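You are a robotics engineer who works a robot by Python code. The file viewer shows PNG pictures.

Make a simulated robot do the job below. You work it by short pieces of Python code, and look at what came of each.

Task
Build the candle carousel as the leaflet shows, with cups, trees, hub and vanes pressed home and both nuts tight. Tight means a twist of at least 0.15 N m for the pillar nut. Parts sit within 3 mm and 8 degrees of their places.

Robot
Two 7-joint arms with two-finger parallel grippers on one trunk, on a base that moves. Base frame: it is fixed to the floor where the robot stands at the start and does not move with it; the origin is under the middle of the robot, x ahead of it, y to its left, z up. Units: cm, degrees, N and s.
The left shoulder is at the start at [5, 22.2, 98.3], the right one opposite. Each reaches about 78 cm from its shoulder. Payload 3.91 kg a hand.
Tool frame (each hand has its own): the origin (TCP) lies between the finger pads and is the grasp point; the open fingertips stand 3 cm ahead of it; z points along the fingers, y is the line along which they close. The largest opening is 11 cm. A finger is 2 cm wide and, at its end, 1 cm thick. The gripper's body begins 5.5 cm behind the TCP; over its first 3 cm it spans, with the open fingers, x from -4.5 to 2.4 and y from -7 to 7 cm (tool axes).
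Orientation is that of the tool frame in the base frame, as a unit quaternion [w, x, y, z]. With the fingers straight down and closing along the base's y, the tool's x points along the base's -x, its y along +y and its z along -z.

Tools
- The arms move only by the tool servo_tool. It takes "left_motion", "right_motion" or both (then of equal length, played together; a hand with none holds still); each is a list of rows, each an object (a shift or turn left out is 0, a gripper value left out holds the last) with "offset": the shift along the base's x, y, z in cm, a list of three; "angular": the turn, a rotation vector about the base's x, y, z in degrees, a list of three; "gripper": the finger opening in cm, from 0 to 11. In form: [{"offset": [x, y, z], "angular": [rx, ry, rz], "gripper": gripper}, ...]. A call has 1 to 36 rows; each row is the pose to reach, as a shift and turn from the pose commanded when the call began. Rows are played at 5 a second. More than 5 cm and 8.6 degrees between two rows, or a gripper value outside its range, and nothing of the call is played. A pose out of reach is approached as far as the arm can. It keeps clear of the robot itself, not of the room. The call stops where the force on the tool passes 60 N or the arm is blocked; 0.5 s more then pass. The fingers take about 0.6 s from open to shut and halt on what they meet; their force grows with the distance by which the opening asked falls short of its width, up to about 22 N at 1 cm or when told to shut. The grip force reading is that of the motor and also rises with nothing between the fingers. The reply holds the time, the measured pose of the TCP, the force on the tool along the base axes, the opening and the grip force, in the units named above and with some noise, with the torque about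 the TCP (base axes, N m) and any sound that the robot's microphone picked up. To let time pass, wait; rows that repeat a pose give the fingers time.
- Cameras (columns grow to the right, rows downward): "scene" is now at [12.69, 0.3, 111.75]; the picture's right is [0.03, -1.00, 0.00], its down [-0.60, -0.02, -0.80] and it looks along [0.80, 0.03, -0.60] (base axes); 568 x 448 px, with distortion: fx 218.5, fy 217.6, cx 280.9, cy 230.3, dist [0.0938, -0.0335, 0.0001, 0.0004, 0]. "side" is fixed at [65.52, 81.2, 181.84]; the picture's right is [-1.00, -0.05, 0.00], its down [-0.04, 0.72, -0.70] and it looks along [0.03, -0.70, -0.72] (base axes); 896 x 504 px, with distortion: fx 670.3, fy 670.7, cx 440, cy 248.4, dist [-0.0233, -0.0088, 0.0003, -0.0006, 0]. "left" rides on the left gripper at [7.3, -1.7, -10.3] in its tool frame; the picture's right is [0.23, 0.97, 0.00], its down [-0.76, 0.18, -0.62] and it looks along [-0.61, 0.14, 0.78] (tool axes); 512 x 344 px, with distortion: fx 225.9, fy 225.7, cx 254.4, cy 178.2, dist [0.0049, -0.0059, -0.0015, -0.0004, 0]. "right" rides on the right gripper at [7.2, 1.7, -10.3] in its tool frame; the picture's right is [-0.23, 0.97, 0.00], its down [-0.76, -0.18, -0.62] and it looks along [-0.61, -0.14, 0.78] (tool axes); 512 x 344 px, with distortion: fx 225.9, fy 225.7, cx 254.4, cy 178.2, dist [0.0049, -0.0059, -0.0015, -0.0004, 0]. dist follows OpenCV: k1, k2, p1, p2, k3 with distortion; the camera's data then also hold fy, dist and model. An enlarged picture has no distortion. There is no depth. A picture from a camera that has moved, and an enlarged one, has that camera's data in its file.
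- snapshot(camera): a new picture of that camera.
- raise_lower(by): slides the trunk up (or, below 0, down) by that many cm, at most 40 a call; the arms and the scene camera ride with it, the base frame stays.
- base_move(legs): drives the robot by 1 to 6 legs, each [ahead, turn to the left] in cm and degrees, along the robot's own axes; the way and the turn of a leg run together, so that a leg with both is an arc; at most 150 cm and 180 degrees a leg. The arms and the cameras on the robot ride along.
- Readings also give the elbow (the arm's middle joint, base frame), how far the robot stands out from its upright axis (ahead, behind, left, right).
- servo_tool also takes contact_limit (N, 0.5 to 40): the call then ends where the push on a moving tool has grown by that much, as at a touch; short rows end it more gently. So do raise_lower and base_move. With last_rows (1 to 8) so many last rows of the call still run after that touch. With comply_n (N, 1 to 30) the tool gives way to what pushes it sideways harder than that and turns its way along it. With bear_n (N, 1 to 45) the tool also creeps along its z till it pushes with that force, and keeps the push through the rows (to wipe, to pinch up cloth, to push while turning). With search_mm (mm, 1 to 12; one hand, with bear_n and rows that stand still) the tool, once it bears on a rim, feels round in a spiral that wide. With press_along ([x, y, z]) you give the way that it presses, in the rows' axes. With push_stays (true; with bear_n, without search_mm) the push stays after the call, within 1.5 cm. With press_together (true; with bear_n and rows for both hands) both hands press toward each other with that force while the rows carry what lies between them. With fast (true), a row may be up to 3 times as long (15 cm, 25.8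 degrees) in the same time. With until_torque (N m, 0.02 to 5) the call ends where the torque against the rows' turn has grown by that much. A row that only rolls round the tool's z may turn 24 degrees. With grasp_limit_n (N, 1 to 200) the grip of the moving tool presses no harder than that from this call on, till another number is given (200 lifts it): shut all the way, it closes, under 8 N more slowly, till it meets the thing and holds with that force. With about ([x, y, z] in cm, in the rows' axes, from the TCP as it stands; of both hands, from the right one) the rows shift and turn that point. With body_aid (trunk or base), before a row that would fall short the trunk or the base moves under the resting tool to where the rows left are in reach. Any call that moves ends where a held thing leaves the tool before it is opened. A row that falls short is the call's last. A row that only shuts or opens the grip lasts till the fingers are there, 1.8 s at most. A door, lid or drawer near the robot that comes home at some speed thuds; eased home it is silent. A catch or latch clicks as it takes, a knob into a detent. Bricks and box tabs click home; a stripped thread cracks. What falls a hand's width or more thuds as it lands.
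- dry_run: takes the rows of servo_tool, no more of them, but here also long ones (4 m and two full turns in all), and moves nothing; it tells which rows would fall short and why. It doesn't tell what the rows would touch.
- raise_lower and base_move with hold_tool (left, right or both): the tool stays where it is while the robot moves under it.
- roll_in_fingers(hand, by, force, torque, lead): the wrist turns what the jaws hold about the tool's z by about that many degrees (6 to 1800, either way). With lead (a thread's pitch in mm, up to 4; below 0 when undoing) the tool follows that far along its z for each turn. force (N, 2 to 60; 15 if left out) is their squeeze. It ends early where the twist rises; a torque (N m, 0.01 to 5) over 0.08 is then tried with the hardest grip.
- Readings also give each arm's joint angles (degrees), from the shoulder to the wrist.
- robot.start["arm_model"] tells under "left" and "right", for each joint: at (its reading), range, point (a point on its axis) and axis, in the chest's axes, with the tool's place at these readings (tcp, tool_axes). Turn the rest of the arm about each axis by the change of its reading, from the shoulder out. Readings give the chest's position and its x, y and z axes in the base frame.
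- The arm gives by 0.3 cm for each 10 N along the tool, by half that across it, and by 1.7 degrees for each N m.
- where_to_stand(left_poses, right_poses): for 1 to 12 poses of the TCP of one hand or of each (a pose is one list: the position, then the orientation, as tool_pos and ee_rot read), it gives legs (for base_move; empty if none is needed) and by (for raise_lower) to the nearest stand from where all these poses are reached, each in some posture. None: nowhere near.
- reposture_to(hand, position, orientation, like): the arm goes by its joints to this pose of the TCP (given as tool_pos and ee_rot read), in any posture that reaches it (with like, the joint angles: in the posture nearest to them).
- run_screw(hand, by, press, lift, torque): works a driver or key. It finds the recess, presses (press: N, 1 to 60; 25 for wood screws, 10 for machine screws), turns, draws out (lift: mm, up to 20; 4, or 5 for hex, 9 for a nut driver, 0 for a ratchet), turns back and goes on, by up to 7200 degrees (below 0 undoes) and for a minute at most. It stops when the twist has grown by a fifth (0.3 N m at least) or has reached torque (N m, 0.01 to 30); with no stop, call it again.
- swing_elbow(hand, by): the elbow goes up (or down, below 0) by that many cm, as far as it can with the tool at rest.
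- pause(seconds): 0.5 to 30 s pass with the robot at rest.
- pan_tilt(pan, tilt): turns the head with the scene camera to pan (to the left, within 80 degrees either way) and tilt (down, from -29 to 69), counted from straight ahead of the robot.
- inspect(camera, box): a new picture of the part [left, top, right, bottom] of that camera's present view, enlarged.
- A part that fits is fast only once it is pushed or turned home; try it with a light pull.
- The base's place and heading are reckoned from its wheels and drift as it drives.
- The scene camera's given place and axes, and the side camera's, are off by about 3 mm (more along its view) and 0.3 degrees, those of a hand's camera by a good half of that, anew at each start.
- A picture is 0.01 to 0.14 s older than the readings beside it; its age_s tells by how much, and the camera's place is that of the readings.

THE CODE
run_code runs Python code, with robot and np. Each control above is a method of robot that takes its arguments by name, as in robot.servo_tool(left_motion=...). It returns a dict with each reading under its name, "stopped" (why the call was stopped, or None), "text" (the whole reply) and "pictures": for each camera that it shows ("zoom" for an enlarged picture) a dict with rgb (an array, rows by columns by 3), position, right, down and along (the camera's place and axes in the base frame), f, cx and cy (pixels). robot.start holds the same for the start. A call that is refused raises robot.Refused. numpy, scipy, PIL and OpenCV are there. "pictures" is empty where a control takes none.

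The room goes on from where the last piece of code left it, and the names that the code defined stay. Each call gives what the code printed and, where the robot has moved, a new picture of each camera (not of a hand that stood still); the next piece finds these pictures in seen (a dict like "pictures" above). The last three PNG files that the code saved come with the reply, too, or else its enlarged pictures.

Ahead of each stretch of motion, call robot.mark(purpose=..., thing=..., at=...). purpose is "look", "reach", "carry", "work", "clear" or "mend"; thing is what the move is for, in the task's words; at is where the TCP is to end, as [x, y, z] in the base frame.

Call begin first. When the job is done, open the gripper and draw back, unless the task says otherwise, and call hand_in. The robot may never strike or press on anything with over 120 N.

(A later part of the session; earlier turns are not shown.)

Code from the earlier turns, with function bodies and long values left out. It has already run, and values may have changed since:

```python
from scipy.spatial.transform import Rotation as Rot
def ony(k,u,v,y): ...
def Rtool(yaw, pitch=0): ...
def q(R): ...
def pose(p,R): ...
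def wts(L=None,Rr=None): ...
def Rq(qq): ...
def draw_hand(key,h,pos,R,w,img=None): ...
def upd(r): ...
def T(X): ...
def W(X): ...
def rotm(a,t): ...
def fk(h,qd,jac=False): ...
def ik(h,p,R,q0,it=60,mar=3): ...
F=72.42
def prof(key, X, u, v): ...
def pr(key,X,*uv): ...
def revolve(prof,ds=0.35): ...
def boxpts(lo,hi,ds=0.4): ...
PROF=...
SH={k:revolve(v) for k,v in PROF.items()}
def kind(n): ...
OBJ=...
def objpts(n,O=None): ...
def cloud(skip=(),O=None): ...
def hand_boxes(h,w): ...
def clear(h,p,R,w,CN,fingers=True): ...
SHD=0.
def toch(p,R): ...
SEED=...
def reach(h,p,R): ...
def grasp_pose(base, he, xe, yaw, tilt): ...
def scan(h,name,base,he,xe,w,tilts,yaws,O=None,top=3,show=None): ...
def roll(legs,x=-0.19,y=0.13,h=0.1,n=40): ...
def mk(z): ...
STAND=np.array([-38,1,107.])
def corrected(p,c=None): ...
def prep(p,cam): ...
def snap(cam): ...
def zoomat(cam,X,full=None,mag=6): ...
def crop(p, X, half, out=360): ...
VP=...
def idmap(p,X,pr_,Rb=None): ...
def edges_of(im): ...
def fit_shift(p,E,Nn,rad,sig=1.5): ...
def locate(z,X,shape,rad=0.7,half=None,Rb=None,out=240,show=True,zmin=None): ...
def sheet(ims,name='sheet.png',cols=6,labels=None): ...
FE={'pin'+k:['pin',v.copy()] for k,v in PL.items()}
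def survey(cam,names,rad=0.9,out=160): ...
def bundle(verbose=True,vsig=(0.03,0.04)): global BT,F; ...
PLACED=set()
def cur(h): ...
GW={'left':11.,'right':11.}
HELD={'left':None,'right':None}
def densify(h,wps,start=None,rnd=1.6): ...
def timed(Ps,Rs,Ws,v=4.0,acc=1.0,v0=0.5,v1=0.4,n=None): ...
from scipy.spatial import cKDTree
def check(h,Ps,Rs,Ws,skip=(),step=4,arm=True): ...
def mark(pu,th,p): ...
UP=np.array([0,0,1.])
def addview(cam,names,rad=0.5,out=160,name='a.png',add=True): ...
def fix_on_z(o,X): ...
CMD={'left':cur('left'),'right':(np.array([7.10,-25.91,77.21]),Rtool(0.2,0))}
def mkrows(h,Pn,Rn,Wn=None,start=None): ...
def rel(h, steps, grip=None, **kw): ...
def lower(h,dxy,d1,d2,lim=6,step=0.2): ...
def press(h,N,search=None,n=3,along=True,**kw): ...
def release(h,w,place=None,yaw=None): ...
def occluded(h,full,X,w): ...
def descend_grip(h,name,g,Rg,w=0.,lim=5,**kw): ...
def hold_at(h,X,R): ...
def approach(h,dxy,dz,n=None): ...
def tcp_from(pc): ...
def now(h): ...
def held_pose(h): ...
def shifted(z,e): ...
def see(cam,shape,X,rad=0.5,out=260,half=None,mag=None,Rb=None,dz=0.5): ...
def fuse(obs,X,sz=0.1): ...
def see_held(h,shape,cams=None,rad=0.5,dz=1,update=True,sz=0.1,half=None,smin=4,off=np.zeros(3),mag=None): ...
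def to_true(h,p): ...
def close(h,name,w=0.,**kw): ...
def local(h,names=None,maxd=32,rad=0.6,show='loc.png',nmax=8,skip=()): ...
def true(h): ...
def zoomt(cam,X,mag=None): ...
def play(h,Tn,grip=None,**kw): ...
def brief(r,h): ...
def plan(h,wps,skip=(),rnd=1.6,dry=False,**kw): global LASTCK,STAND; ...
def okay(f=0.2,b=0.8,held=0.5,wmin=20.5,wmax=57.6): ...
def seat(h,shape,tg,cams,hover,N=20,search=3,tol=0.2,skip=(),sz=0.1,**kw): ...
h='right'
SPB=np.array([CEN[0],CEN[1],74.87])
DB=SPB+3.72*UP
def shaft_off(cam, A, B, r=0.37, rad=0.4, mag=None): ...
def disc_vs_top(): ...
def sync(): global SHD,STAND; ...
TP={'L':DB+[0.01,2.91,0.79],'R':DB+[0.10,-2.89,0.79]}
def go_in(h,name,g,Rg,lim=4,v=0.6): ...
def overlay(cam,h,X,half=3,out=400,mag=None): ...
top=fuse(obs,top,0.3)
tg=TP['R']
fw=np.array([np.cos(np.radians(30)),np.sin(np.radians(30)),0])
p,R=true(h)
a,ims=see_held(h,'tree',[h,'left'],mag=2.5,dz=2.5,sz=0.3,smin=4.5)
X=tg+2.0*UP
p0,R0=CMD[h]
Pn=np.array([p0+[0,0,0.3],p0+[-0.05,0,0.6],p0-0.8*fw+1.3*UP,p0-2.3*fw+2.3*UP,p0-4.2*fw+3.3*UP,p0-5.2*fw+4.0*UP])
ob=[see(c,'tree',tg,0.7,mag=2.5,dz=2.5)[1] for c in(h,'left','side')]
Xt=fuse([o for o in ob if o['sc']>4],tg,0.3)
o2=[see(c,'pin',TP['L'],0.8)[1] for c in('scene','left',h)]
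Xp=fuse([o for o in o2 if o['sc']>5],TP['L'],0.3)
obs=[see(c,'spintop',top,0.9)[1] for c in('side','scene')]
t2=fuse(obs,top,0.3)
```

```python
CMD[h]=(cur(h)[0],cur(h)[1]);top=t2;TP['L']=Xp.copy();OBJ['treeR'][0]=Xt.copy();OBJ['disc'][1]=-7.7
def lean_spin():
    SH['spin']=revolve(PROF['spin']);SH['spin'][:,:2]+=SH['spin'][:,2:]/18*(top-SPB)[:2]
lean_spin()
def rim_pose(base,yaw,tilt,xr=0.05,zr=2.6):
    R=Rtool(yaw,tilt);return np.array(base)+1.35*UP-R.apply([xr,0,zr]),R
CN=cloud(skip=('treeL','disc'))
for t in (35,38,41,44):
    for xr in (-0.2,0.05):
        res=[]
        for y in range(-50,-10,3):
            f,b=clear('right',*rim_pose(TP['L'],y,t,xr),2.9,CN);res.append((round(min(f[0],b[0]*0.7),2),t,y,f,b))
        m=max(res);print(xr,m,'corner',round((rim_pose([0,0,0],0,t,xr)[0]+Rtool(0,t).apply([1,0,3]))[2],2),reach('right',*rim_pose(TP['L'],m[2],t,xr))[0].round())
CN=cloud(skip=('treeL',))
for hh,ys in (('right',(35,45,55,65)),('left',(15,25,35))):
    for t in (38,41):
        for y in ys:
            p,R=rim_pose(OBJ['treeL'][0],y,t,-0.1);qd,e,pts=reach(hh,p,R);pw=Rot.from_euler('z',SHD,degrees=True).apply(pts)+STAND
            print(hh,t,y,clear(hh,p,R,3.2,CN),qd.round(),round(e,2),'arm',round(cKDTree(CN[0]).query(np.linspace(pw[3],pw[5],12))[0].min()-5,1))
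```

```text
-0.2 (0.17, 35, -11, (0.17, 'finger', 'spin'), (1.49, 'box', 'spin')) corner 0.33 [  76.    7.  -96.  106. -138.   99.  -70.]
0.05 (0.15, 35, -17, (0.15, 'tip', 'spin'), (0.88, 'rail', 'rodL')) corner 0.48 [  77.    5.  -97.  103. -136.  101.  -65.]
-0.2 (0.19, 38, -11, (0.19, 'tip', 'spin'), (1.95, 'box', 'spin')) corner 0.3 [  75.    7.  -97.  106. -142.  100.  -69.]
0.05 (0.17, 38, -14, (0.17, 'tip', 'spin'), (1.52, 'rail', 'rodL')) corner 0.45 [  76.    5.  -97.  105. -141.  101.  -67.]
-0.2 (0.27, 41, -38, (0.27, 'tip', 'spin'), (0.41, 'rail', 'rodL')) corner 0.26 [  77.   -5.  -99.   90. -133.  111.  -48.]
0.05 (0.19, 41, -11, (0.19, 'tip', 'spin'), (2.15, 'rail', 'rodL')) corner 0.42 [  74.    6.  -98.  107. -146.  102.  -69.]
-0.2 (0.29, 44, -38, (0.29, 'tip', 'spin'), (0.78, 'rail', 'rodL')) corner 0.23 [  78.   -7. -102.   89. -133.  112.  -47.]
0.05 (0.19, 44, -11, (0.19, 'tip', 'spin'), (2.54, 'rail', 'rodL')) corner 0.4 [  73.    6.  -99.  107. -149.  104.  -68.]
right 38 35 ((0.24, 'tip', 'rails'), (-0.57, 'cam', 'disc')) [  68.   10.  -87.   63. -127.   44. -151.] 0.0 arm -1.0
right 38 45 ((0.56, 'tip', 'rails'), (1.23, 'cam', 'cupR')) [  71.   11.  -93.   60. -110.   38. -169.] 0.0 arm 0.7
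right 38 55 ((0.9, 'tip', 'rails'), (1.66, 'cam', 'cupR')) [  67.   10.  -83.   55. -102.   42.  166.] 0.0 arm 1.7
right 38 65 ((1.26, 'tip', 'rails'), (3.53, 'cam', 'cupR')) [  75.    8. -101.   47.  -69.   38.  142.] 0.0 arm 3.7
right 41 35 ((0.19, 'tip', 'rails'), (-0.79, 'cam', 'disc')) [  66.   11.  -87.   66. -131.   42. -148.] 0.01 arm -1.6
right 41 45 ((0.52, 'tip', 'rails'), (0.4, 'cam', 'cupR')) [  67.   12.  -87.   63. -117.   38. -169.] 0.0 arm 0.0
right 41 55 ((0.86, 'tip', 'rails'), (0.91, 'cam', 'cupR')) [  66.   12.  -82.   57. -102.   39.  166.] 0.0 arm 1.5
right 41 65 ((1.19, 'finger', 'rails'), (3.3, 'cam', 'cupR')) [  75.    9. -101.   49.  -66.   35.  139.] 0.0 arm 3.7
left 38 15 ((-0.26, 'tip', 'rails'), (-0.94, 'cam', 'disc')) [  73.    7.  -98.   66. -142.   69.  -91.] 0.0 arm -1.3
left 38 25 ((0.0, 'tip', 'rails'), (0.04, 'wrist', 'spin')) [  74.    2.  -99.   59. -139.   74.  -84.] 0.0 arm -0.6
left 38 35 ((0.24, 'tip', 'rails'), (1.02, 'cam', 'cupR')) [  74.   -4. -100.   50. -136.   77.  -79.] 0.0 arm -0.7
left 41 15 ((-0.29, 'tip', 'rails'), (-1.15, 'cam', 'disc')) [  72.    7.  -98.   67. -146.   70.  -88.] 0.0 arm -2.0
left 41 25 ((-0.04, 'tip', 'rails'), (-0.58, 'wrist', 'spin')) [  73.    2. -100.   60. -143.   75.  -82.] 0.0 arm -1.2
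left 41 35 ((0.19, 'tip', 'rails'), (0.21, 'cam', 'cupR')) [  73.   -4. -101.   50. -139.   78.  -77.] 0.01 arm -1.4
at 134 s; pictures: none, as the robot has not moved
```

```python
def Rflip(yaw,tilt): return Rtool(yaw+180,-tilt)
def rim_flip(base,yaw,tilt,xr=-0.1,zr=2.66):
    R=Rflip(yaw,tilt);return np.array(base)+1.35*UP-R.apply([xr,0,zr]),R
SEED['left']=SEED['left']+[[80,25,-100,60,-100,50,20]]
for y in (-55,-65,-75):
    p,R=rim_flip(OBJ['treeL'][0],y,35);qd,e,pts=ik('left',*toch(p,R),[80,25,-100,60,-100,50,-10]);print(y,clear('left',p,R,3.3,CN),qd.round(),round(e,2))
CN2=cloud(skip=('treeL','disc'))
for y in (-5,-10,-15,-20):
    p,R=rim_flip(TP['L'],y,35);qd,e,pts=ik('left',*toch(p,R),[85,28,-108,126,-132,76,90]);print(y,clear('left',p,R,2.45,CN2),clear('left',p,R,2.9,CN2),qd.round(),round(e,2))
# right hand: clear toward the right pillar
h='right';p0,R0=CMD[h];gp,Rpil=grasp_pose(OBJ['pilR'][0],10.2,0.3,12,35);waitR=gp-Rpil.apply([0,0,6.5])
Tn=plan(h,[([-6.3,-15,88],Rtool(22,35)),([4,-18,92.5],Rpil),(waitR+[-5,-4,1],Rpil,3.6)],dry=True);TnR=Tn
h='left';g,Rg=rim_flip(OBJ['treeL'][0],-65,35);p0,R0=CMD[h];zl=R0.apply([0,0,1])
def rollz(R,a): return R*Rot.from_euler('z',a,degrees=True)
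pre=g-Rg.apply([0,0,3.0])+0.6*UP
Tn=plan(h,[([3,22,93],rollz(Rtool(-48,35),-70)),([10,17,89],rollz(Rtool(-58,35),-140),3.4),(pre+[-1,2.2,3.5],Rg,3.3),(pre,Rg,3.3)],dry=True)
```

```text
-55 ((0.25, 'tip', 'rails'), (4, '', '')) [ 73.  21. -92.  61. -89.  41. -20.] 0.01
-65 ((0.42, 'tip', 'rails'), (4, '', '')) [ 71.  19. -88.  53. -79.  47. -41.] 0.0
-75 ((0.66, 'tip', 'rails'), (3.98, 'box', 'hub')) [ 71.  15. -86.  43. -72.  55. -59.] 0.0
-5 ((0.01, 'finger', 'spin'), (1.83, 'rail', 'rodL')) ((-0.22, 'finger', 'spin'), (1.83, 'rail', 'rodL')) [  85.   21. -105.  118. -138.   82.  100.] 0.01
-10 ((0.03, 'finger', 'spin'), (1.43, 'rail', 'rodL')) ((-0.07, 'finger', 'spin'), (1.43, 'rail', 'rodL')) [  86.   24. -106.  119. -138.   78.   96.] 0.0
-15 ((0.14, 'finger', 'spin'), (1.04, 'rail', 'rodL')) ((0.13, 'finger', 'spin'), (1.04, 'rail', 'rodL')) [  86.   26. -106.  120. -138.   74.   91.] 0.0
-20 ((0.35, 'tip', 'spin'), (0.67, 'rail', 'rodL')) ((0.13, 'tip', 'spin'), (0.67, 'rail', 'rodL')) [  87.   28. -107.  121. -138.   70.   86.] 0.0
check {'f': (1.96, 'tip', 'rodR', 0.0), 'b': (4, '', '', 0.0), 'held': (9,), 'arm': (9,), 'w': (22.9, 45.3)} 0.0 [97.0, 32.0, -102.0, 87.0, -111.0, 58.0, -128.0] rows 12
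dry: every row is in reach
check {'f': (1.34, 'tip', 'treeL', 1.0), 'b': (4, '', '', 0.0), 'held': (9,), 'arm': (9,), 'w': (27.7, 52.4)} 0.01 [82.0, 23.0, -103.0, 61.0, -66.0, 42.0, -40.0] rows 25
dry: every row is in reach
at 134 s; pictures: scene, side
```

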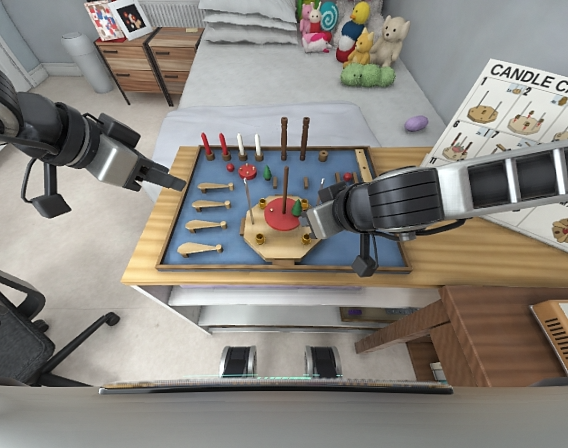

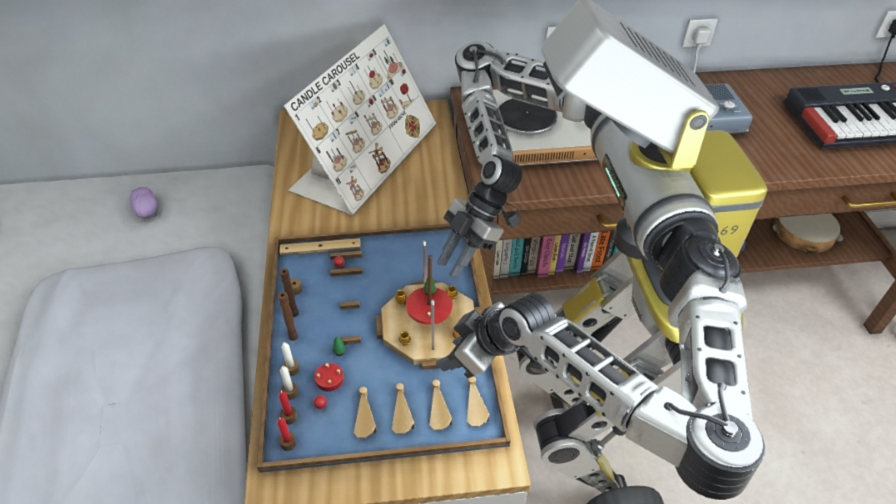

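```python
TnL=Tn;h='right';wp=np.array([-4.5,-15.5,88]);Tn=plan(h,[([-6.5,-10.5,86.5],Rtool(32,36)),(wp,Rtool(35,35),3.6)])
if okay(): mark('clear','tree',wp);r=play(h,Tn)
h='left';mark('reach','tree',g);r=play(h,TnL);local(h,maxd=40);print(true(h)[0]-pre)
```

```text
check {'f': (1.96, 'tip', 'rodR', 0.0), 'b': (4, '', '', 0.0), 'held': (9,), 'arm': (9,), 'w': (24.0, 25.3)} 0.0 [99.0, 65.0, -112.0, 137.0, -123.0, 52.0, -131.0] rows 6
t 136.1 right [ -4.46 -15.44  88.11] yaw 35.1 tilt 35.2 F [ 0.6 -0.1  0.1] M [0.01 0.02 0.01] open 3.58 grip 0.0 q [98, 65, -110, 137, -123, 52, -132]
   miss [0.04 0.06 0.11]
t 141.5 left [16.61  7.57 79.09] yaw 114.8 tilt -35.2 F [-0.5 -0.   0.7] M [0.01 0.02 0.02] open 3.35 grip 0.1 q [80, 23, -102, 60, -67, 42, -41]
   miss [ 0.06 -0.06 -0.22]
local left [ 0.19  0.02  0.13  0.25 -0.19  0.01] {'candW2': 0.1, 'candW1': 0.11, 'cupFR': 0.02} dropped ['treeL']
[0.08 0.16 0.01]
at 142 s; pictures: scene, right, left, side, loc.png
```

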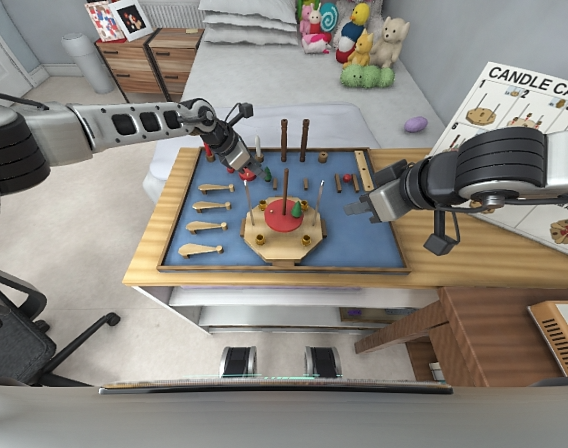

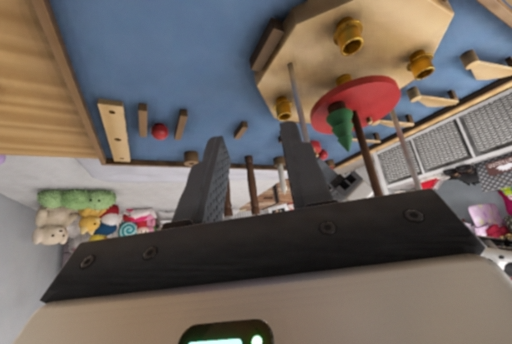

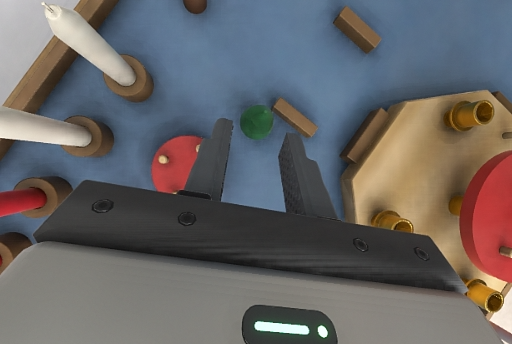

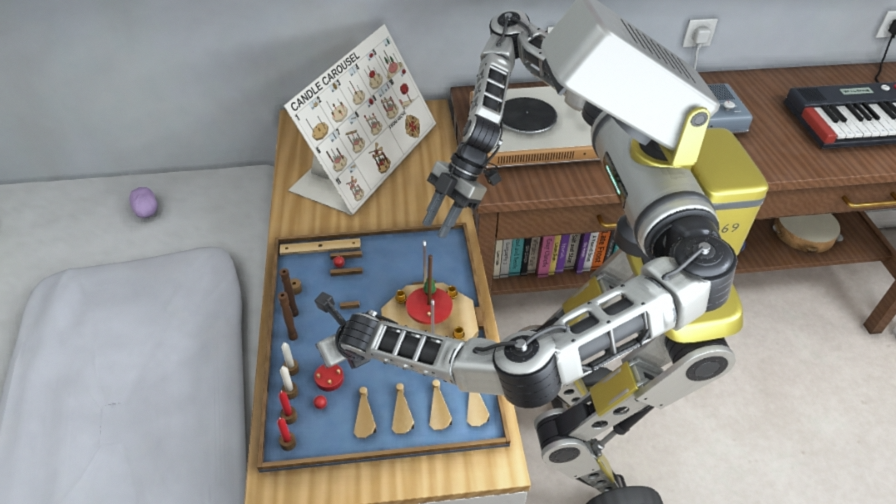

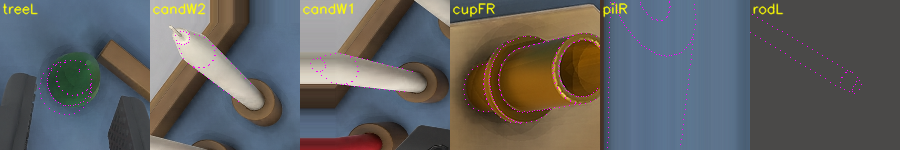

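```python
VP['holder']=[(1.37,0),(1.37,1.95),(0.72,1.95)];VP['treerim']=[(1.28,1.3),(1.28,1.4)]
ims=[]
for n in('candR1','candR2','candW1','candW2','spin'):
    X=np.r_[OBJ[n][0][:2],F] if n!='spin' else np.array([27.03,-12.7,F]);sh='holder' if n!='spin' else 'holderS';VP['holderS']=[(1.42,0),(1.42,2.15),(0.43,2.15)]
    ob=[see(c,sh,X,0.4,out=150)[1] for c in('scene','side')];ims+=[o['im'] for o in ob];g_=[o for o in ob if o['sc']>5.5 and np.abs(o['sh']).max()<0.2]
    FE['hold'+n]=[sh,fuse(g_,X,0.05) if len(g_)==2 else X];print(n,FE['hold'+n][1]-X)
sheet(ims,'a.png',10)
_occ=occluded
def occluded(h,full,X,w):
    d=X-full['position']
    return (d@full['along']/np.linalg.norm(d)<0.62) or _occ(h,full,X,w)
FE['treeL'][0]='treerim'
local(h,maxd=40,skip=('candW1','candW2','candR1','candR2'));print(true(h)[0]-pre)
```

```text
seen scene holder [27.08 23.4  72.67] sc 6.4
  seen side holder [27.2  23.51 72.67] sc 6.6
candR1 [-0.01  0.04 -0.04]
  seen scene holder [27.46 17.92 72.67] sc 2.7
  seen side holder [27.17 18.28 72.67] sc 6.0
candR2 [0. 0. 0.]
  seen scene holder [26.82 13.31 72.67] sc 2.5
  seen side holder [27.14 13.06 72.67] sc 6.0
candW1 [0. 0. 0.]
  seen scene holder [27.01  7.76 72.67] sc 5.4
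  seen side holder [27.13  7.86 72.67] sc 5.8
candW2 [0. 0. 0.]
  seen scene holderS [ 27.2  -12.69  72.67] sc 10.5
  seen side holderS [ 27.06 -12.77  72.67] sc 7.2
spin [0.04 0.01 0.05]
local left [ 0.1  -0.   -0.04  0.06 -0.01  0.17] {'treeL': 0.01, 'holdcandW2': 0.01, 'holdcandW1': 0.02, 'holdcandR2': 0.02, 'cupFR': 0.01} dropped []
[-0.02  0.13 -0.16]
at 142 s; pictures: a.png, loc.png
```

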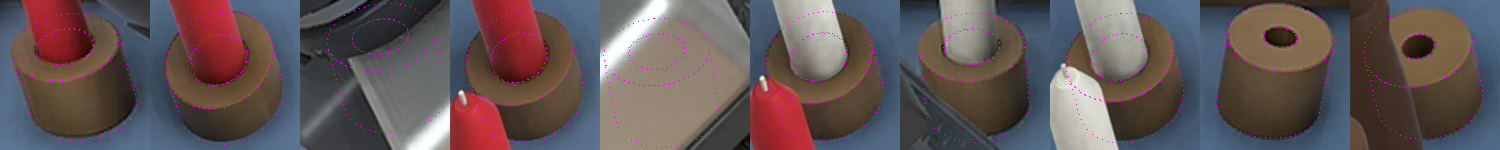

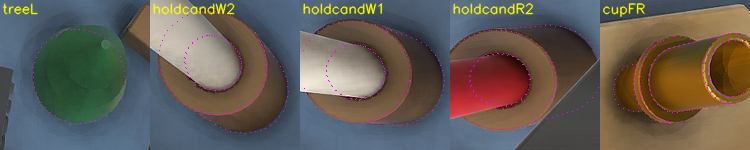

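```python
SK=('candW1','candW2','candR1','candR2')
t=to_true(h,g);Tn=plan(h,[(t+[-0.25,0.55,1.3],Rg,3.2),(t,Rg,3.2)],skip=('treeL',),rnd=0.3,v=0.6,v0=0.4,v1=0.25);r=play(h,Tn,contact_limit=4);local(h,maxd=40,show=None,skip=SK);p,R=true(h)
print('off',p-g,'rim in tool',R.inv().apply(OBJ['treeL'][0]+1.35*UP-p),'corner',round((p+R.apply([-1,0,3]))[2]-F,2))
X=OBJ['treeL'][0]+2*UP;sheet([overlay('scene',h,X),overlay(h,h,X,mag=2.5)],'a.png')
```

```text
check {'f': (0.48, 'tip', 'rails', 1.0), 'b': (4, '', '', 0.0), 'held': (9,), 'arm': (9,), 'w': (52.6, 54.4)} 0.0 [77.0, 18.0, -101.0, 52.0, -66.0, 42.0, -44.0] rows 6
t 143.4 left [17.21  6.06 76.36] yaw 114.9 tilt -35.3 F [-0.2  0.1  1.4] M [ 0.01 -0.01  0.01] open 3.29 grip 0.2 q [76, 18, -100, 52, -66, 42, -44]
   miss [-0.08  0.11 -0.05]
local left [ 0.08  0.04 -0.07 -0.02 -0.   -0.01] {'treeL': 0.02, 'holdcandW2': 0.03, 'holdcandW1': 0.02} dropped []
off [-0.08  0.11 -0.01] rim in tool [ 0.   -0.04  2.73] corner 0.55
at 143 s; pictures: scene, left, side, a.png
```

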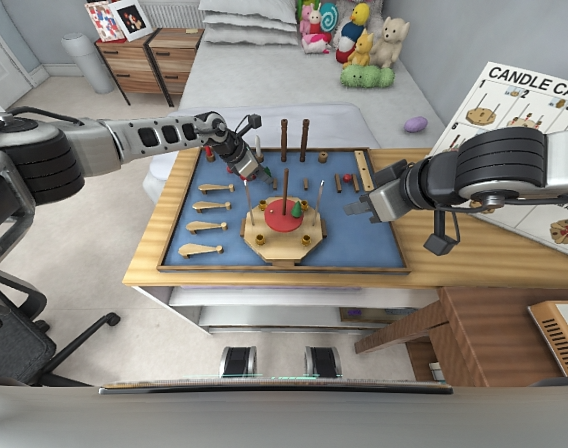

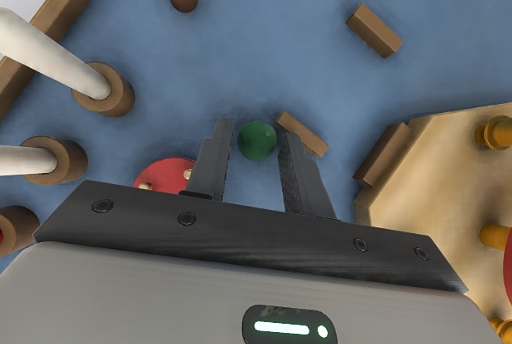

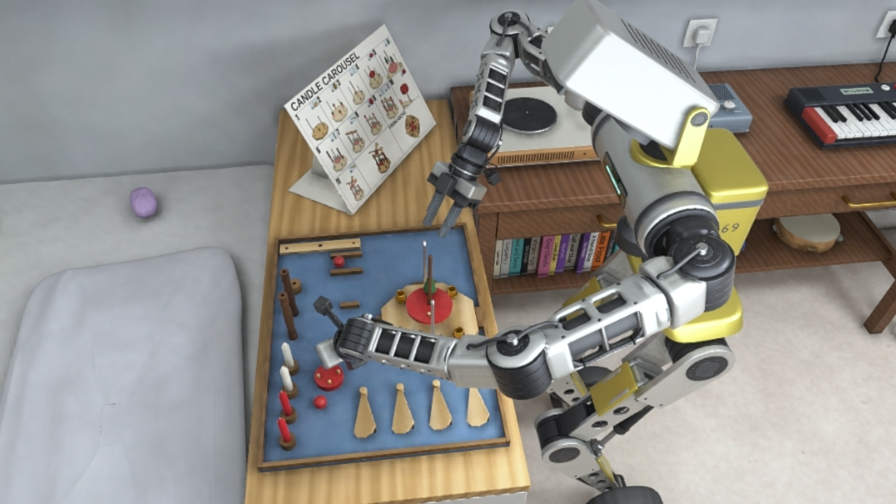

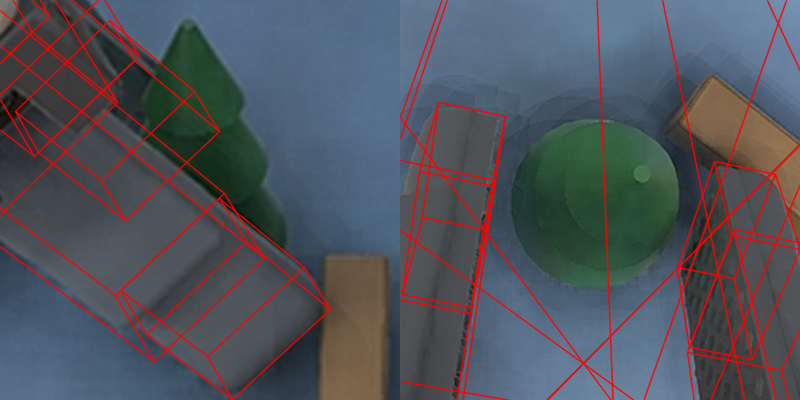

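```python
_close=close
close(h,'treeL')
tg=TP['L'];Rp=Rflip(-20,35);pp=hold_at(h,tg,Rp);p0,R0=CMD[h];fw=np.array([np.cos(np.radians(-20)),np.sin(np.radians(-20)),0])
Tn=plan(h,[(p0+[0,0.3,4.5],R0),([9,16.5,85],Rflip(-45,35)),([-4.5,16,86],Rflip(-22,35)),(pp-6.0*fw+[0,1.0,2.8],Rp),(pp-2.5*fw+[0,0.3,2.2],Rp),(pp-0.9*fw+[0,0.2,1.7],Rp)],dry=True,rnd=1.0)
if okay():
    mark('carry','tree',pp);r=play(h,Tn);local(h,maxd=40,skip=SK);local('right',maxd=40,show=None)
    X=tg+2.5*UP;sheet([crop(zoomt(c,X,m),X,3.8,400)['rgb'] for c,m in((h,2),('side',6),('right',4),('scene',5))],'b.png')
```

```text
t 143.9 left [17.21  6.05 76.35] yaw 114.9 tilt -35.3 F [ 0.   0.  -0.2] M [ 0.    0.01 -0.01] open 2.46 grip 22.2 q [76, 18, -100, 52, -66, 42, -44]
local left [ 0.03  0.01  0.04 -0.   -0.01  0.02] {'holdcandW2': 0.01, 'holdcandW1': 0.01} dropped ['candW2']
   in tool [-0.85 -0.11  3.91]
check {'f': (0.58, 'tip', 'rails', 0.0), 'b': (1.95, 'rail', 'rodL', 1.0), 'held': (1.77, 'disc', 1.0), 'arm': (9,), 'w': (24.8, 54.4)} 0.0 [93.0, 27.0, -111.0, 124.0, -136.0, 68.0, 90.0] rows 15
dry: every row is in reach
t 147.4 left [-2.52  3.98 84.74] yaw 159.7 tilt -35.2 F [0.5 0.1 0.1] M [0.   0.02 0.01] open 2.46 grip 21.6 q [90, 28, -110, 124, -138, 69, 89]
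   miss [-0.05  0.16 -0.11]
local left [-0.02  0.21 -0.15  0.13  0.04  0.08] {'cupFL': 0.0, 'cupNR': 0.02, 'cupFR': 0.02, 'vane3': 0.02, 'vane2': 0.03} dropped []
local right [-0.03 -0.14  0.12  0.03  0.03  0.01] {'cupNR': 0.0, 'cupFR': 0.05, 'cupNL': 0.02, 'nutR': 0.02} dropped []
at 147 s; pictures: scene, left, side, loc.png, b.png
```

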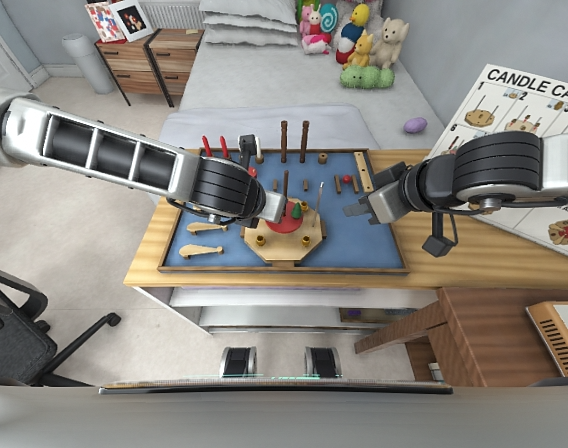

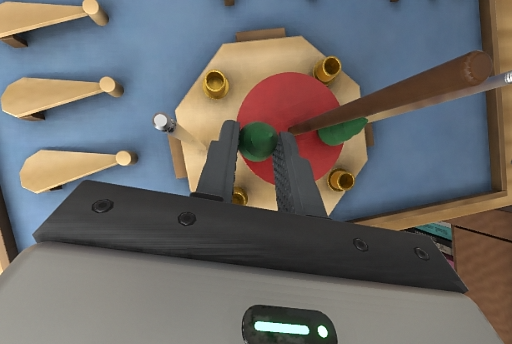

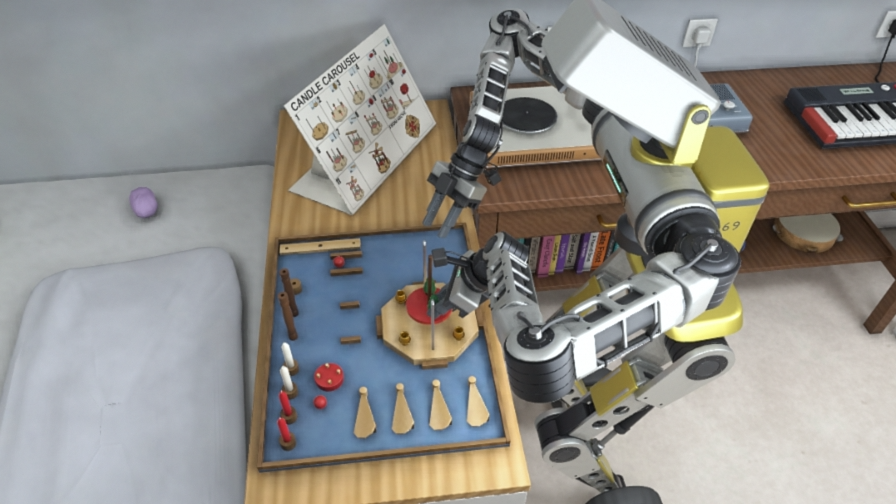

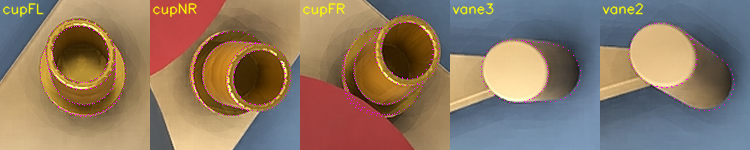

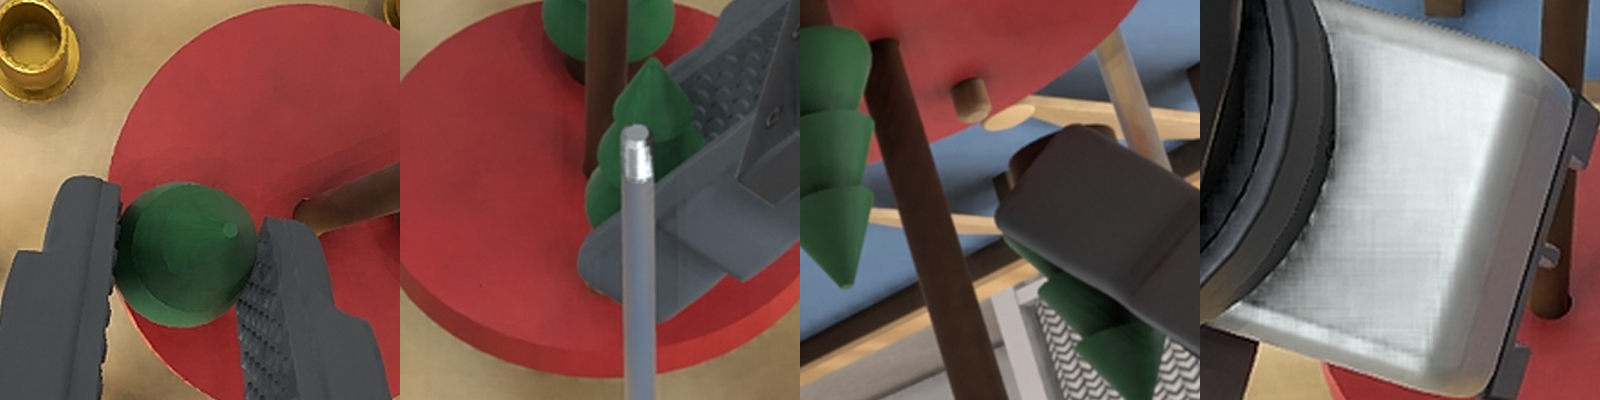

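```python
b,ob=see('right','pin',tg);print('pin',b-tg)
a,ims=see_held(h,'treerim',[h],rad=0.4,mag=3,dz=1.3,sz=0.05,smin=3);print(a-tg)
mark('work','tree',pp);approach(h,(tg-a)[:2],a[2]-tg[2]-0.85,n=4);local(h,maxd=40,show=None,skip=SK)
a,i2=see_held(h,'treerim',[h],rad=0.4,mag=3,dz=1.3,sz=0.05,smin=3);print(a-tg);b,ob2=see('right','pin',tg);print('pin',b-tg)
X=tg+2.0*UP;sheet([crop(zoomt(c,X,m),X,3.0,400)['rgb'] for c,m in((h,2),('side',6),('right',4))],'b.png');sheet([ob['im']]+ims+i2+[ob2['im']],'a.png')
```

```text
seen right pin [-0.17  2.87 79.46] sc 5.8
pin [-0.    0.09  0.  ]
  seen left treerim [-1.22  3.42 81.13] sc 6.5
held [-1.22  3.42 81.13] in tool [-0.89 -0.02  3.88] was [-0.85  0.    3.91]
[-1.05  0.64  1.67]
t 148.8 left [-1.44  3.3  84.03] yaw 160.1 tilt -35.2 F [-0.1  0.1  0.5] M [-0.02  0.01  0.01] open 2.46 grip 21.9 q [89, 27, -110, 121, -138, 68, 88]
   miss [-0.02  0.13  0.  ]
local left [ 0.09  0.17 -0.    0.17 -0.02  0.04] {'cupFL': 0.02, 'cupNR': 0.02, 'cupFR': 0.02, 'vane3': 0.02, 'vane2': 0.02} dropped []
  seen left treerim [-0.15  2.9  80.27] sc 6.3
held [-0.15  2.9  80.27] in tool [-0.89 -0.02  3.88] was [-0.89 -0.02  3.88]
[0.02 0.12 0.8 ]
  seen right pin [-0.19  2.81 79.46] sc 4.4
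pin [-0.02  0.03  0.  ]
at 149 s; pictures: scene, left, side, b.png, a.png
```

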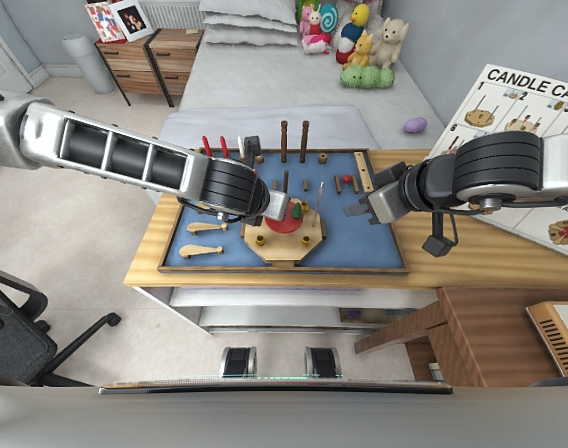

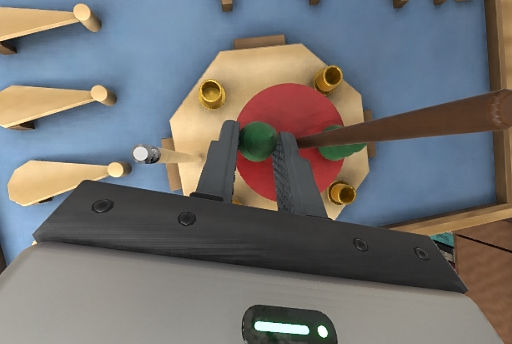

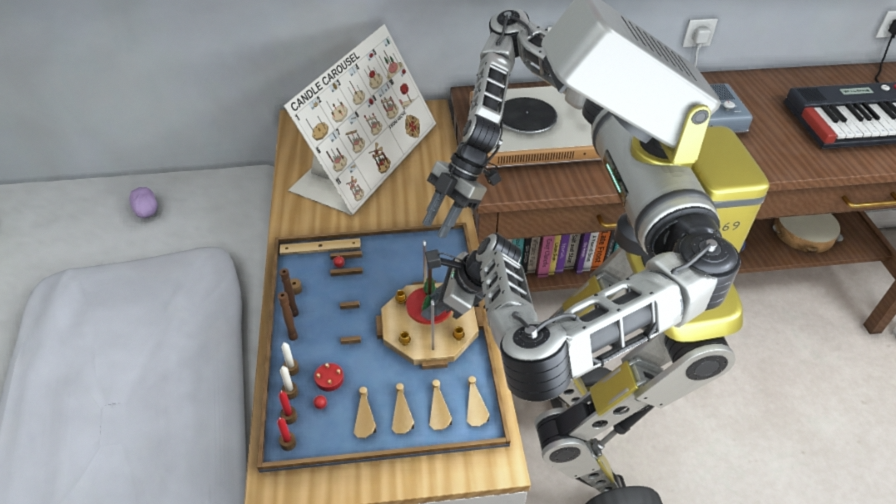

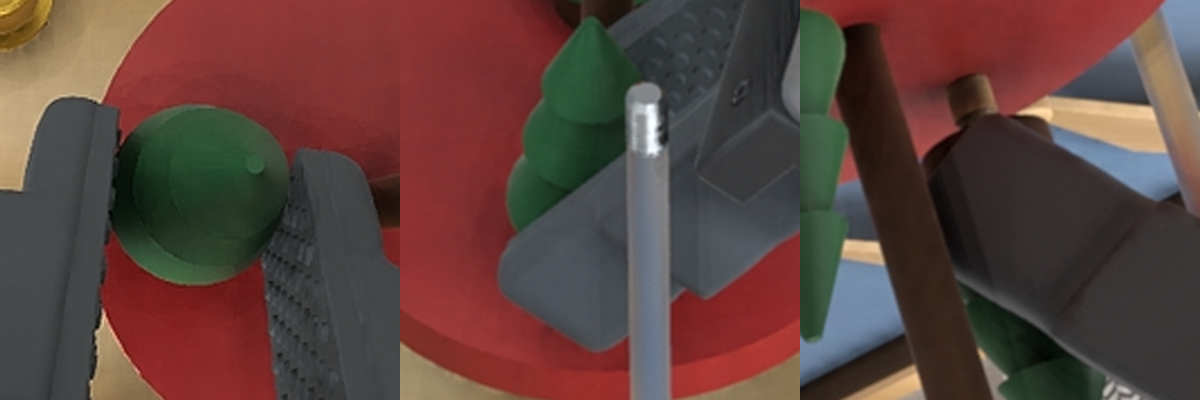

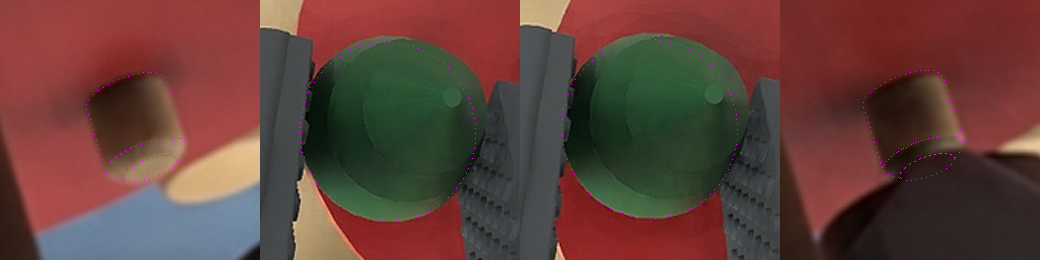

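```python
r=lower(h,[0,-0.06],0.15,1.15,lim=4,step=0.16);local(h,maxd=40,show=None,skip=SK);a=held_pose(h)[0];print(a-tg)
if a[2]-tg[2]<0.15:
    r=press(h,15,n=5);local(h,maxd=40,show=None,skip=SK);print(held_pose(h)[0]-tg)
X=tg+2.0*UP;sheet([crop(zoomt(c,X,m),X,3.4,400)['rgb'] for c,m in((h,2),('side',6),('right',4))],'b.png')
```

```text
t 151.6 left [-1.59  3.29 82.96] yaw 160.0 tilt -35.3 F [1.3 0.5 2.6] M [-0.03 -0.07  0.02] open 2.46 grip 22.0 q [88, 26, -110, 120, -140, 68, 89]
   >> heard: snap | stopped in row 10 (left hand): the force on the tool changed by as much as was asked; the commanded pose now lies on the row's line, as far along as the tool got
   miss [-0.18  0.17  0.23]
local left [ 0.07  0.08 -0.15  0.12  0.02  0.11] {'cupFL': 0.02, 'cupNR': 0.02, 'cupFR': 0.01, 'vane3': 0.02, 'vane2': 0.02} dropped []
[-0.06 -0.02 -0.23]
t 152.8 left [-1.63  3.42 82.41] yaw 160.5 tilt -35.9 F [ 0.1  6.4 13.3] M [-0.07 -0.13  0.05] open 2.44 grip 22.6 q [87, 27, -111, 120, -142, 68, 89]
   foot [-0.09  2.95 78.59]
local left [-0.02  0.1   0.01  0.07  0.04  0.05] {'cupFL': 0.01, 'cupNR': 0.02, 'cupFR': 0.02, 'vane3': 0.02, 'vane2': 0.02} dropped []
[-0.02  0.19 -0.71]
at 153 s; pictures: scene, left, side, b.png
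```

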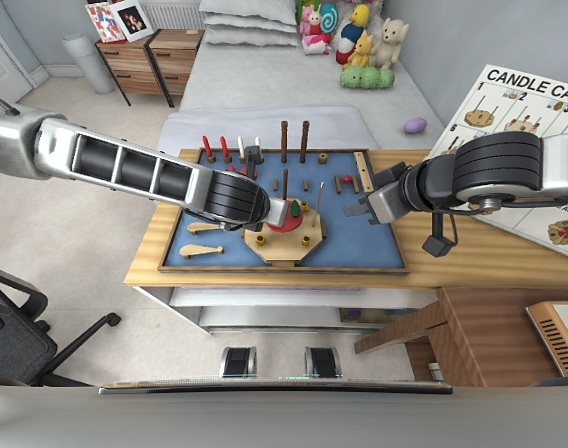

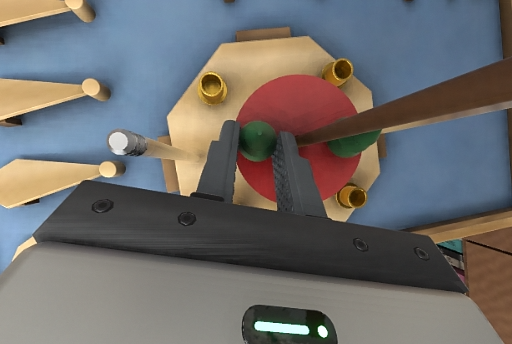

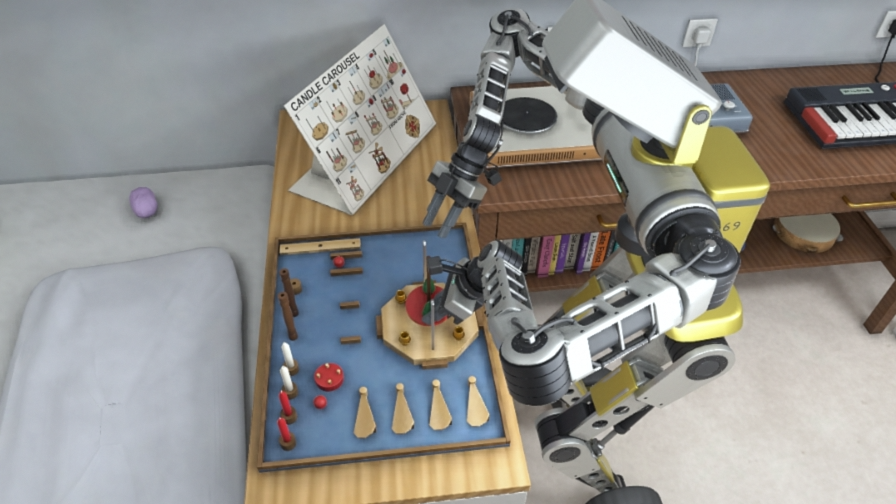

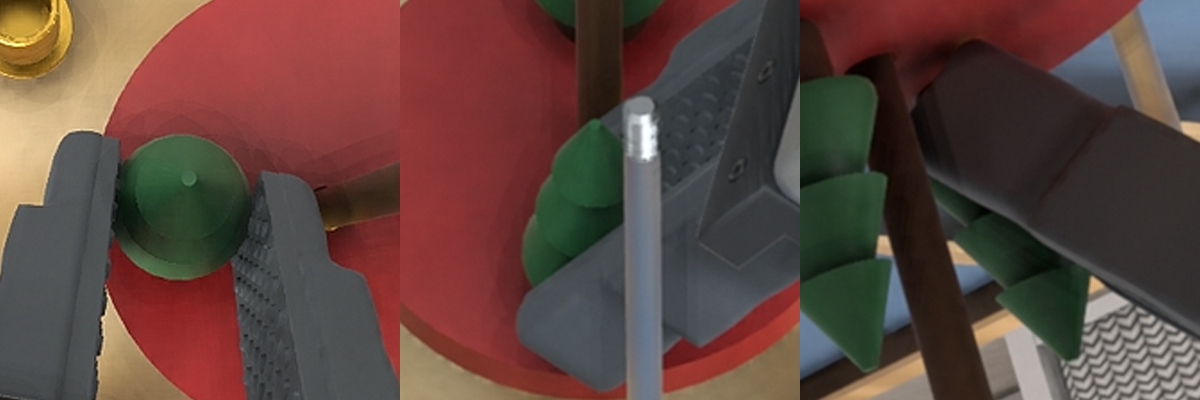

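```python
mark('clear','tree',CMD[h][0]-5*fw+3*UP);OBJ['treeL'][0]=tg.copy();PLACED.add('treeL');HELD[h]=None
p0,R0=CMD[h];CMD[h]=(p0-[0,0,0.7],R0);GW[h]=2.95
Tn=plan(h,[(p0+[0,0,0.3],R0),(p0+[-0.05,0.05,0.7],R0)],v=0.5,v0=0.5,v1=0.5,rnd=0);T1=Tn
sv_=CMD[h];CMD[h]=(T1[0][-1],R0)
T2=plan(h,[(p0-1.2*fw+1.6*UP,R0),(p0-4.8*fw+4.5*UP,R0),([-5,15,89],Rflip(-22,35)),([-1,21,92],Rflip(-22,35),3.6)],rnd=0.8,acc=0.6);CMD[h]=sv_
r=play(h,(np.vstack([T1[0],T2[0]]),Rot.concatenate([T1[1],T2[1]]),np.r_[T1[2],T2[2]]),grip=True)
if np.abs(cur(h)[0]-CMD[h][0]).max()>0.3: CMD[h]=cur(h)
obs=[see(c,'spintop',top,0.9)[1] for c in('side','scene')];top=fuse(obs,top,0.3);print('top',top-SPB);lean_spin()
ims=[]
for n in('treeL','treeR'):
    ob=[see(c,'tree',OBJ[n][0],0.7,dz=2.5)[1] for c in('scene','side')];OBJ[n][0]=fuse([o for o in ob if o['sc']>4],OBJ[n][0],0.2);print(n,OBJ[n][0]-DB);ims+=[o['im'] for o in ob]
sheet(ims,'a.png')
h='right';gp,Rpil=grasp_pose(OBJ['pilR'][0],10.6,0.2,12,35);waitR=gp-Rpil.apply([0,0,4.5])
Tn=plan(h,[([5,-17.5,92],Rtool(20,35)),(waitR+[-4,-2.5,0.5],Rpil,3.4),(waitR,Rpil,3.4)])
if okay(): mark('reach','pillar',gp);r=play(h,Tn);local(h,maxd=40,skip=SK);print(true(h)[0]-waitR)
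```

```text
check {'f': (-0.44, 'tip', 'disc', 0.0), 'b': (0.91, 'rail', 'rodL', 0.5), 'held': (9,), 'arm': (8.6, 'rodL', 0.0), 'w': (32.5, 33.0)} 0.01 [87.0, 27.0, -110.0, 121.0, -141.0, 69.0, 89.0] rows 3
check {'f': (0.01, 'tip', 'treeL', 0.0), 'b': (0.99, 'rail', 'rodL', 0.0), 'held': (9,), 'arm': (9,), 'w': (24.3, 32.5)} 0.01 [106.0, 67.0, -112.0, 132.0, -117.0, 56.0, 51.0] rows 12
t 156.4 left [-1.04 20.85 92.04] yaw 157.2 tilt -34.5 F [-0.1  0.1 -0.5] M [-0.   -0.03 -0.05] open 3.53 grip 0.1 q [105, 68, -110, 132, -116, 56, 50]
   miss [-0.04 -0.15  0.04]
  seen side spintop [-0.56 -0.63 92.77] sc 8.0
  seen scene spintop [-0.58 -0.54 92.77] sc 8.9
top [-0.09 -0.48 17.92]
  seen scene tree [-0.45  2.66 79.46] sc 7.6
  seen side tree [-0.38  2.66 79.46] sc 4.4
treeL [0.09 2.73 0.83]
  seen scene tree [-0.58 -3.18 79.27] sc 7.5
  seen side tree [-0.54 -3.14 79.27] sc 4.5
treeR [-0.06 -3.1   0.64]
check {'f': (2.28, 'tip', 'pilR', 1.0), 'b': (4, '', '', 0.0), 'held': (9,), 'arm': (9,), 'w': (25.5, 52.3)} 0.01 [93.0, 16.0, -104.0, 62.0, -105.0, 51.0, -137.0] rows 11
t 159.0 right [23.13 -7.03 89.49] yaw 12.4 tilt 35.0 F [-0.4 -0.4  0.2] M [ 0.01  0.03 -0.03] open 3.39 grip 0.1 q [92, 16, -103, 62, -106, 52, -137]
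   miss [ 0.08  0.01 -0.03]
local right [ 0.19  0.06 -0.17  0.12 -0.02 -0.01] {'pilR': 0.0, 'pilL': 0.02, 'holdspin': 0.02} dropped []
[-0.11  0.16 -0.03]
at 159 s; pictures: scene, right, left, side, a.png, loc.png
```

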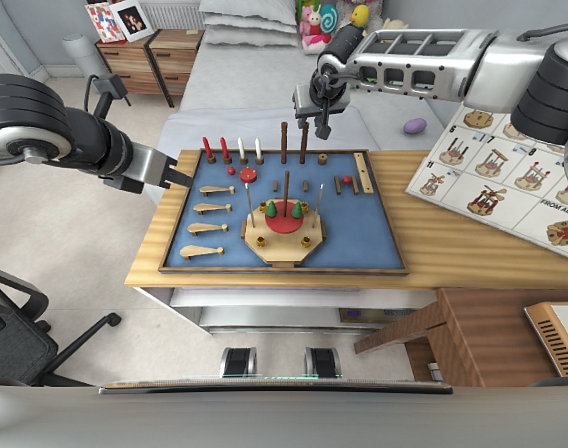

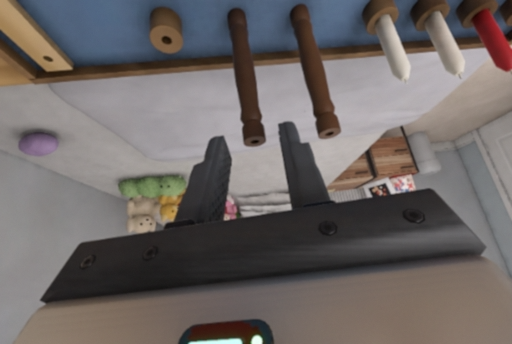

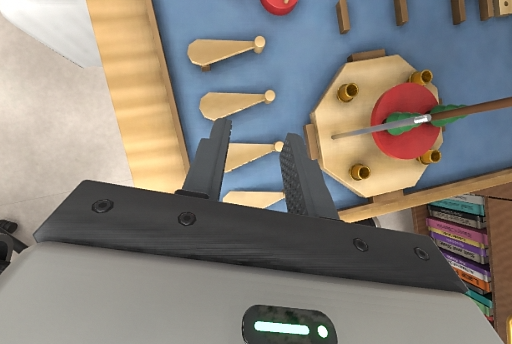

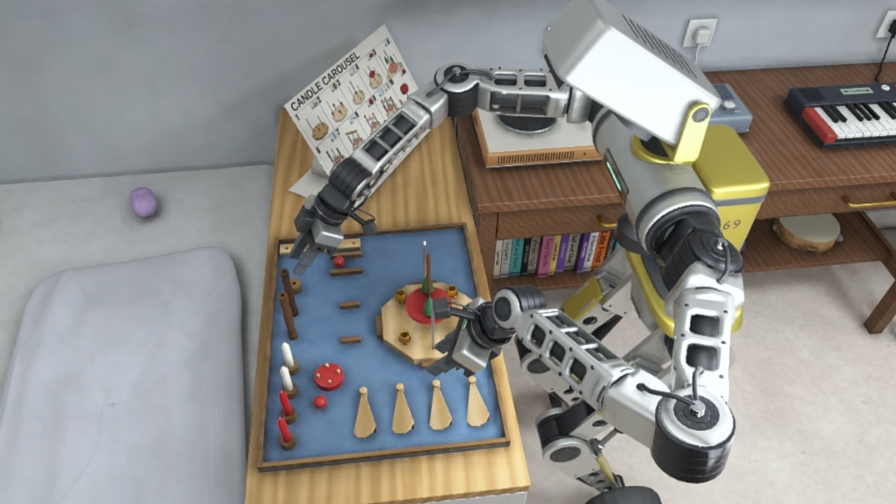

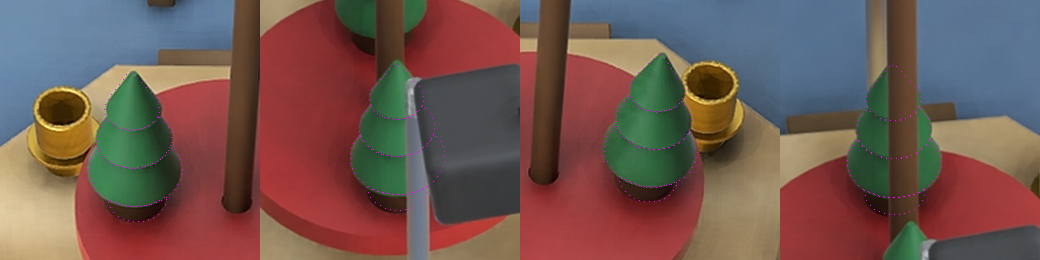

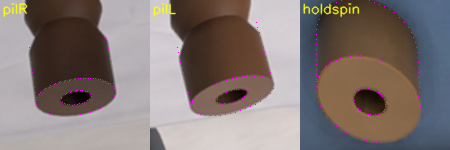

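```python
PROF['pil']=[(0.9,0),(0.9,13.1),(0.3,13.1)];SH['pil']=revolve(PROF['pil'])
VP['pilfoot']=[(0.89,0),(0.89,1.5),(0.72,1.75),(0.88,2.15),(0.78,2.9)]
t=to_true(h,gp);Tn=plan(h,[(t,Rpil)],skip=('pilR',),v=1.2,v1=0.25);r=play(h,Tn);local(h,maxd=40,show=None,skip=SK);d=true(h)[0]-gp;print(d)
if np.abs(d).max()<0.3:
    close(h,'pilR');RODR=FE['rodR'][1].copy()+[0.05,-0.07,0];RODL=FE['rodL'][1].copy()+[0.05,-0.07,0]
    Rp=Rtool(18,35);tg=RODR;pp=hold_at(h,tg,Rp);p0,R0=CMD[h]
    Tn=plan(h,[(p0+[-0.5,0,6],R0),(pp+[12,-1.5,2.5],Rp),(pp+[2,0,3],Rp),(pp+1.6*UP,Rp)],dry=True,v=3.5,acc=0.7)
    if okay():
        mark('carry','pillar',pp);r=play(h,Tn);local(h,maxd=45,show=None,skip=SK);X=tg+1.5*UP
        sheet([crop(zoomt(c,X,m),X,3.0,400)['rgb'] for c,m in((h,3),('side',6),('scene',6))],'b.png')
```

```text
check {'f': (2.31, 'finger', 'pilL', 1.0), 'b': (4, '', '', 0.0), 'held': (9,), 'arm': (9,), 'w': (52.4, 55.4)} 0.0 [86.0, 9.0, -102.0, 46.0, -103.0, 47.0, -146.0] rows 5
t 160.2 right [25.63 -6.65 85.78] yaw 12.5 tilt 35.1 F [-0.7 -0.5  0.5] M [-0.01 -0.04 -0.05] open 3.39 grip 0.0 q [86, 9, -102, 46, -103, 47, -146]
   miss [-0.05  0.01 -0.09]
local right [ 0.18 -0.05 -0.02  0.1  -0.12 -0.18] {'pilR': 0.01, 'pilL': 0.01, 'holdspin': 0.01, 'holdcandW2': 0.03} dropped []
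[ 0.06 -0.04 -0.03]
t 160.8 right [25.77 -6.59 85.87] yaw 12.5 tilt 35.1 F [ 0.9 -0.8  0.9] M [-0.07 -0.03 -0.02] open 1.58 grip 21.4 q [86, 9, -102, 46, -103, 47, -147]
local right [ 0.09  0.02 -0.13  0.    0.06 -0.07] {'pilL': 0.02, 'holdspin': 0.02, 'candW2': 0.03, 'candW1': 0.04} dropped []
   in tool [ 6.46  0.02 11.55]
check {'f': (3.14, 'finger', 'pilL', 0.0), 'b': (4, '', '', 0.0), 'held': (1.63, 'rodR', 1.0), 'arm': (9,), 'w': (30.0, 55.5)} 0.01 [116.0, 41.0, -95.0, 126.0, -100.0, 75.0, -109.0] rows 15
dry: every row is in reach
t 164.3 right [ -1.59  -8.12 104.57] yaw 18.0 tilt 35.3 F [-0.6  1.  -0.2] M [0.   0.03 0.03] open 1.54 grip 21.9 q [118, 41, -96, 126, -99, 74, -109]
   miss [ 0.15 -0.06  0.22]
local right [0. 0. 0. 0. 0. 0.] {} dropped []
at 164 s; pictures: scene, right, side, b.png
```

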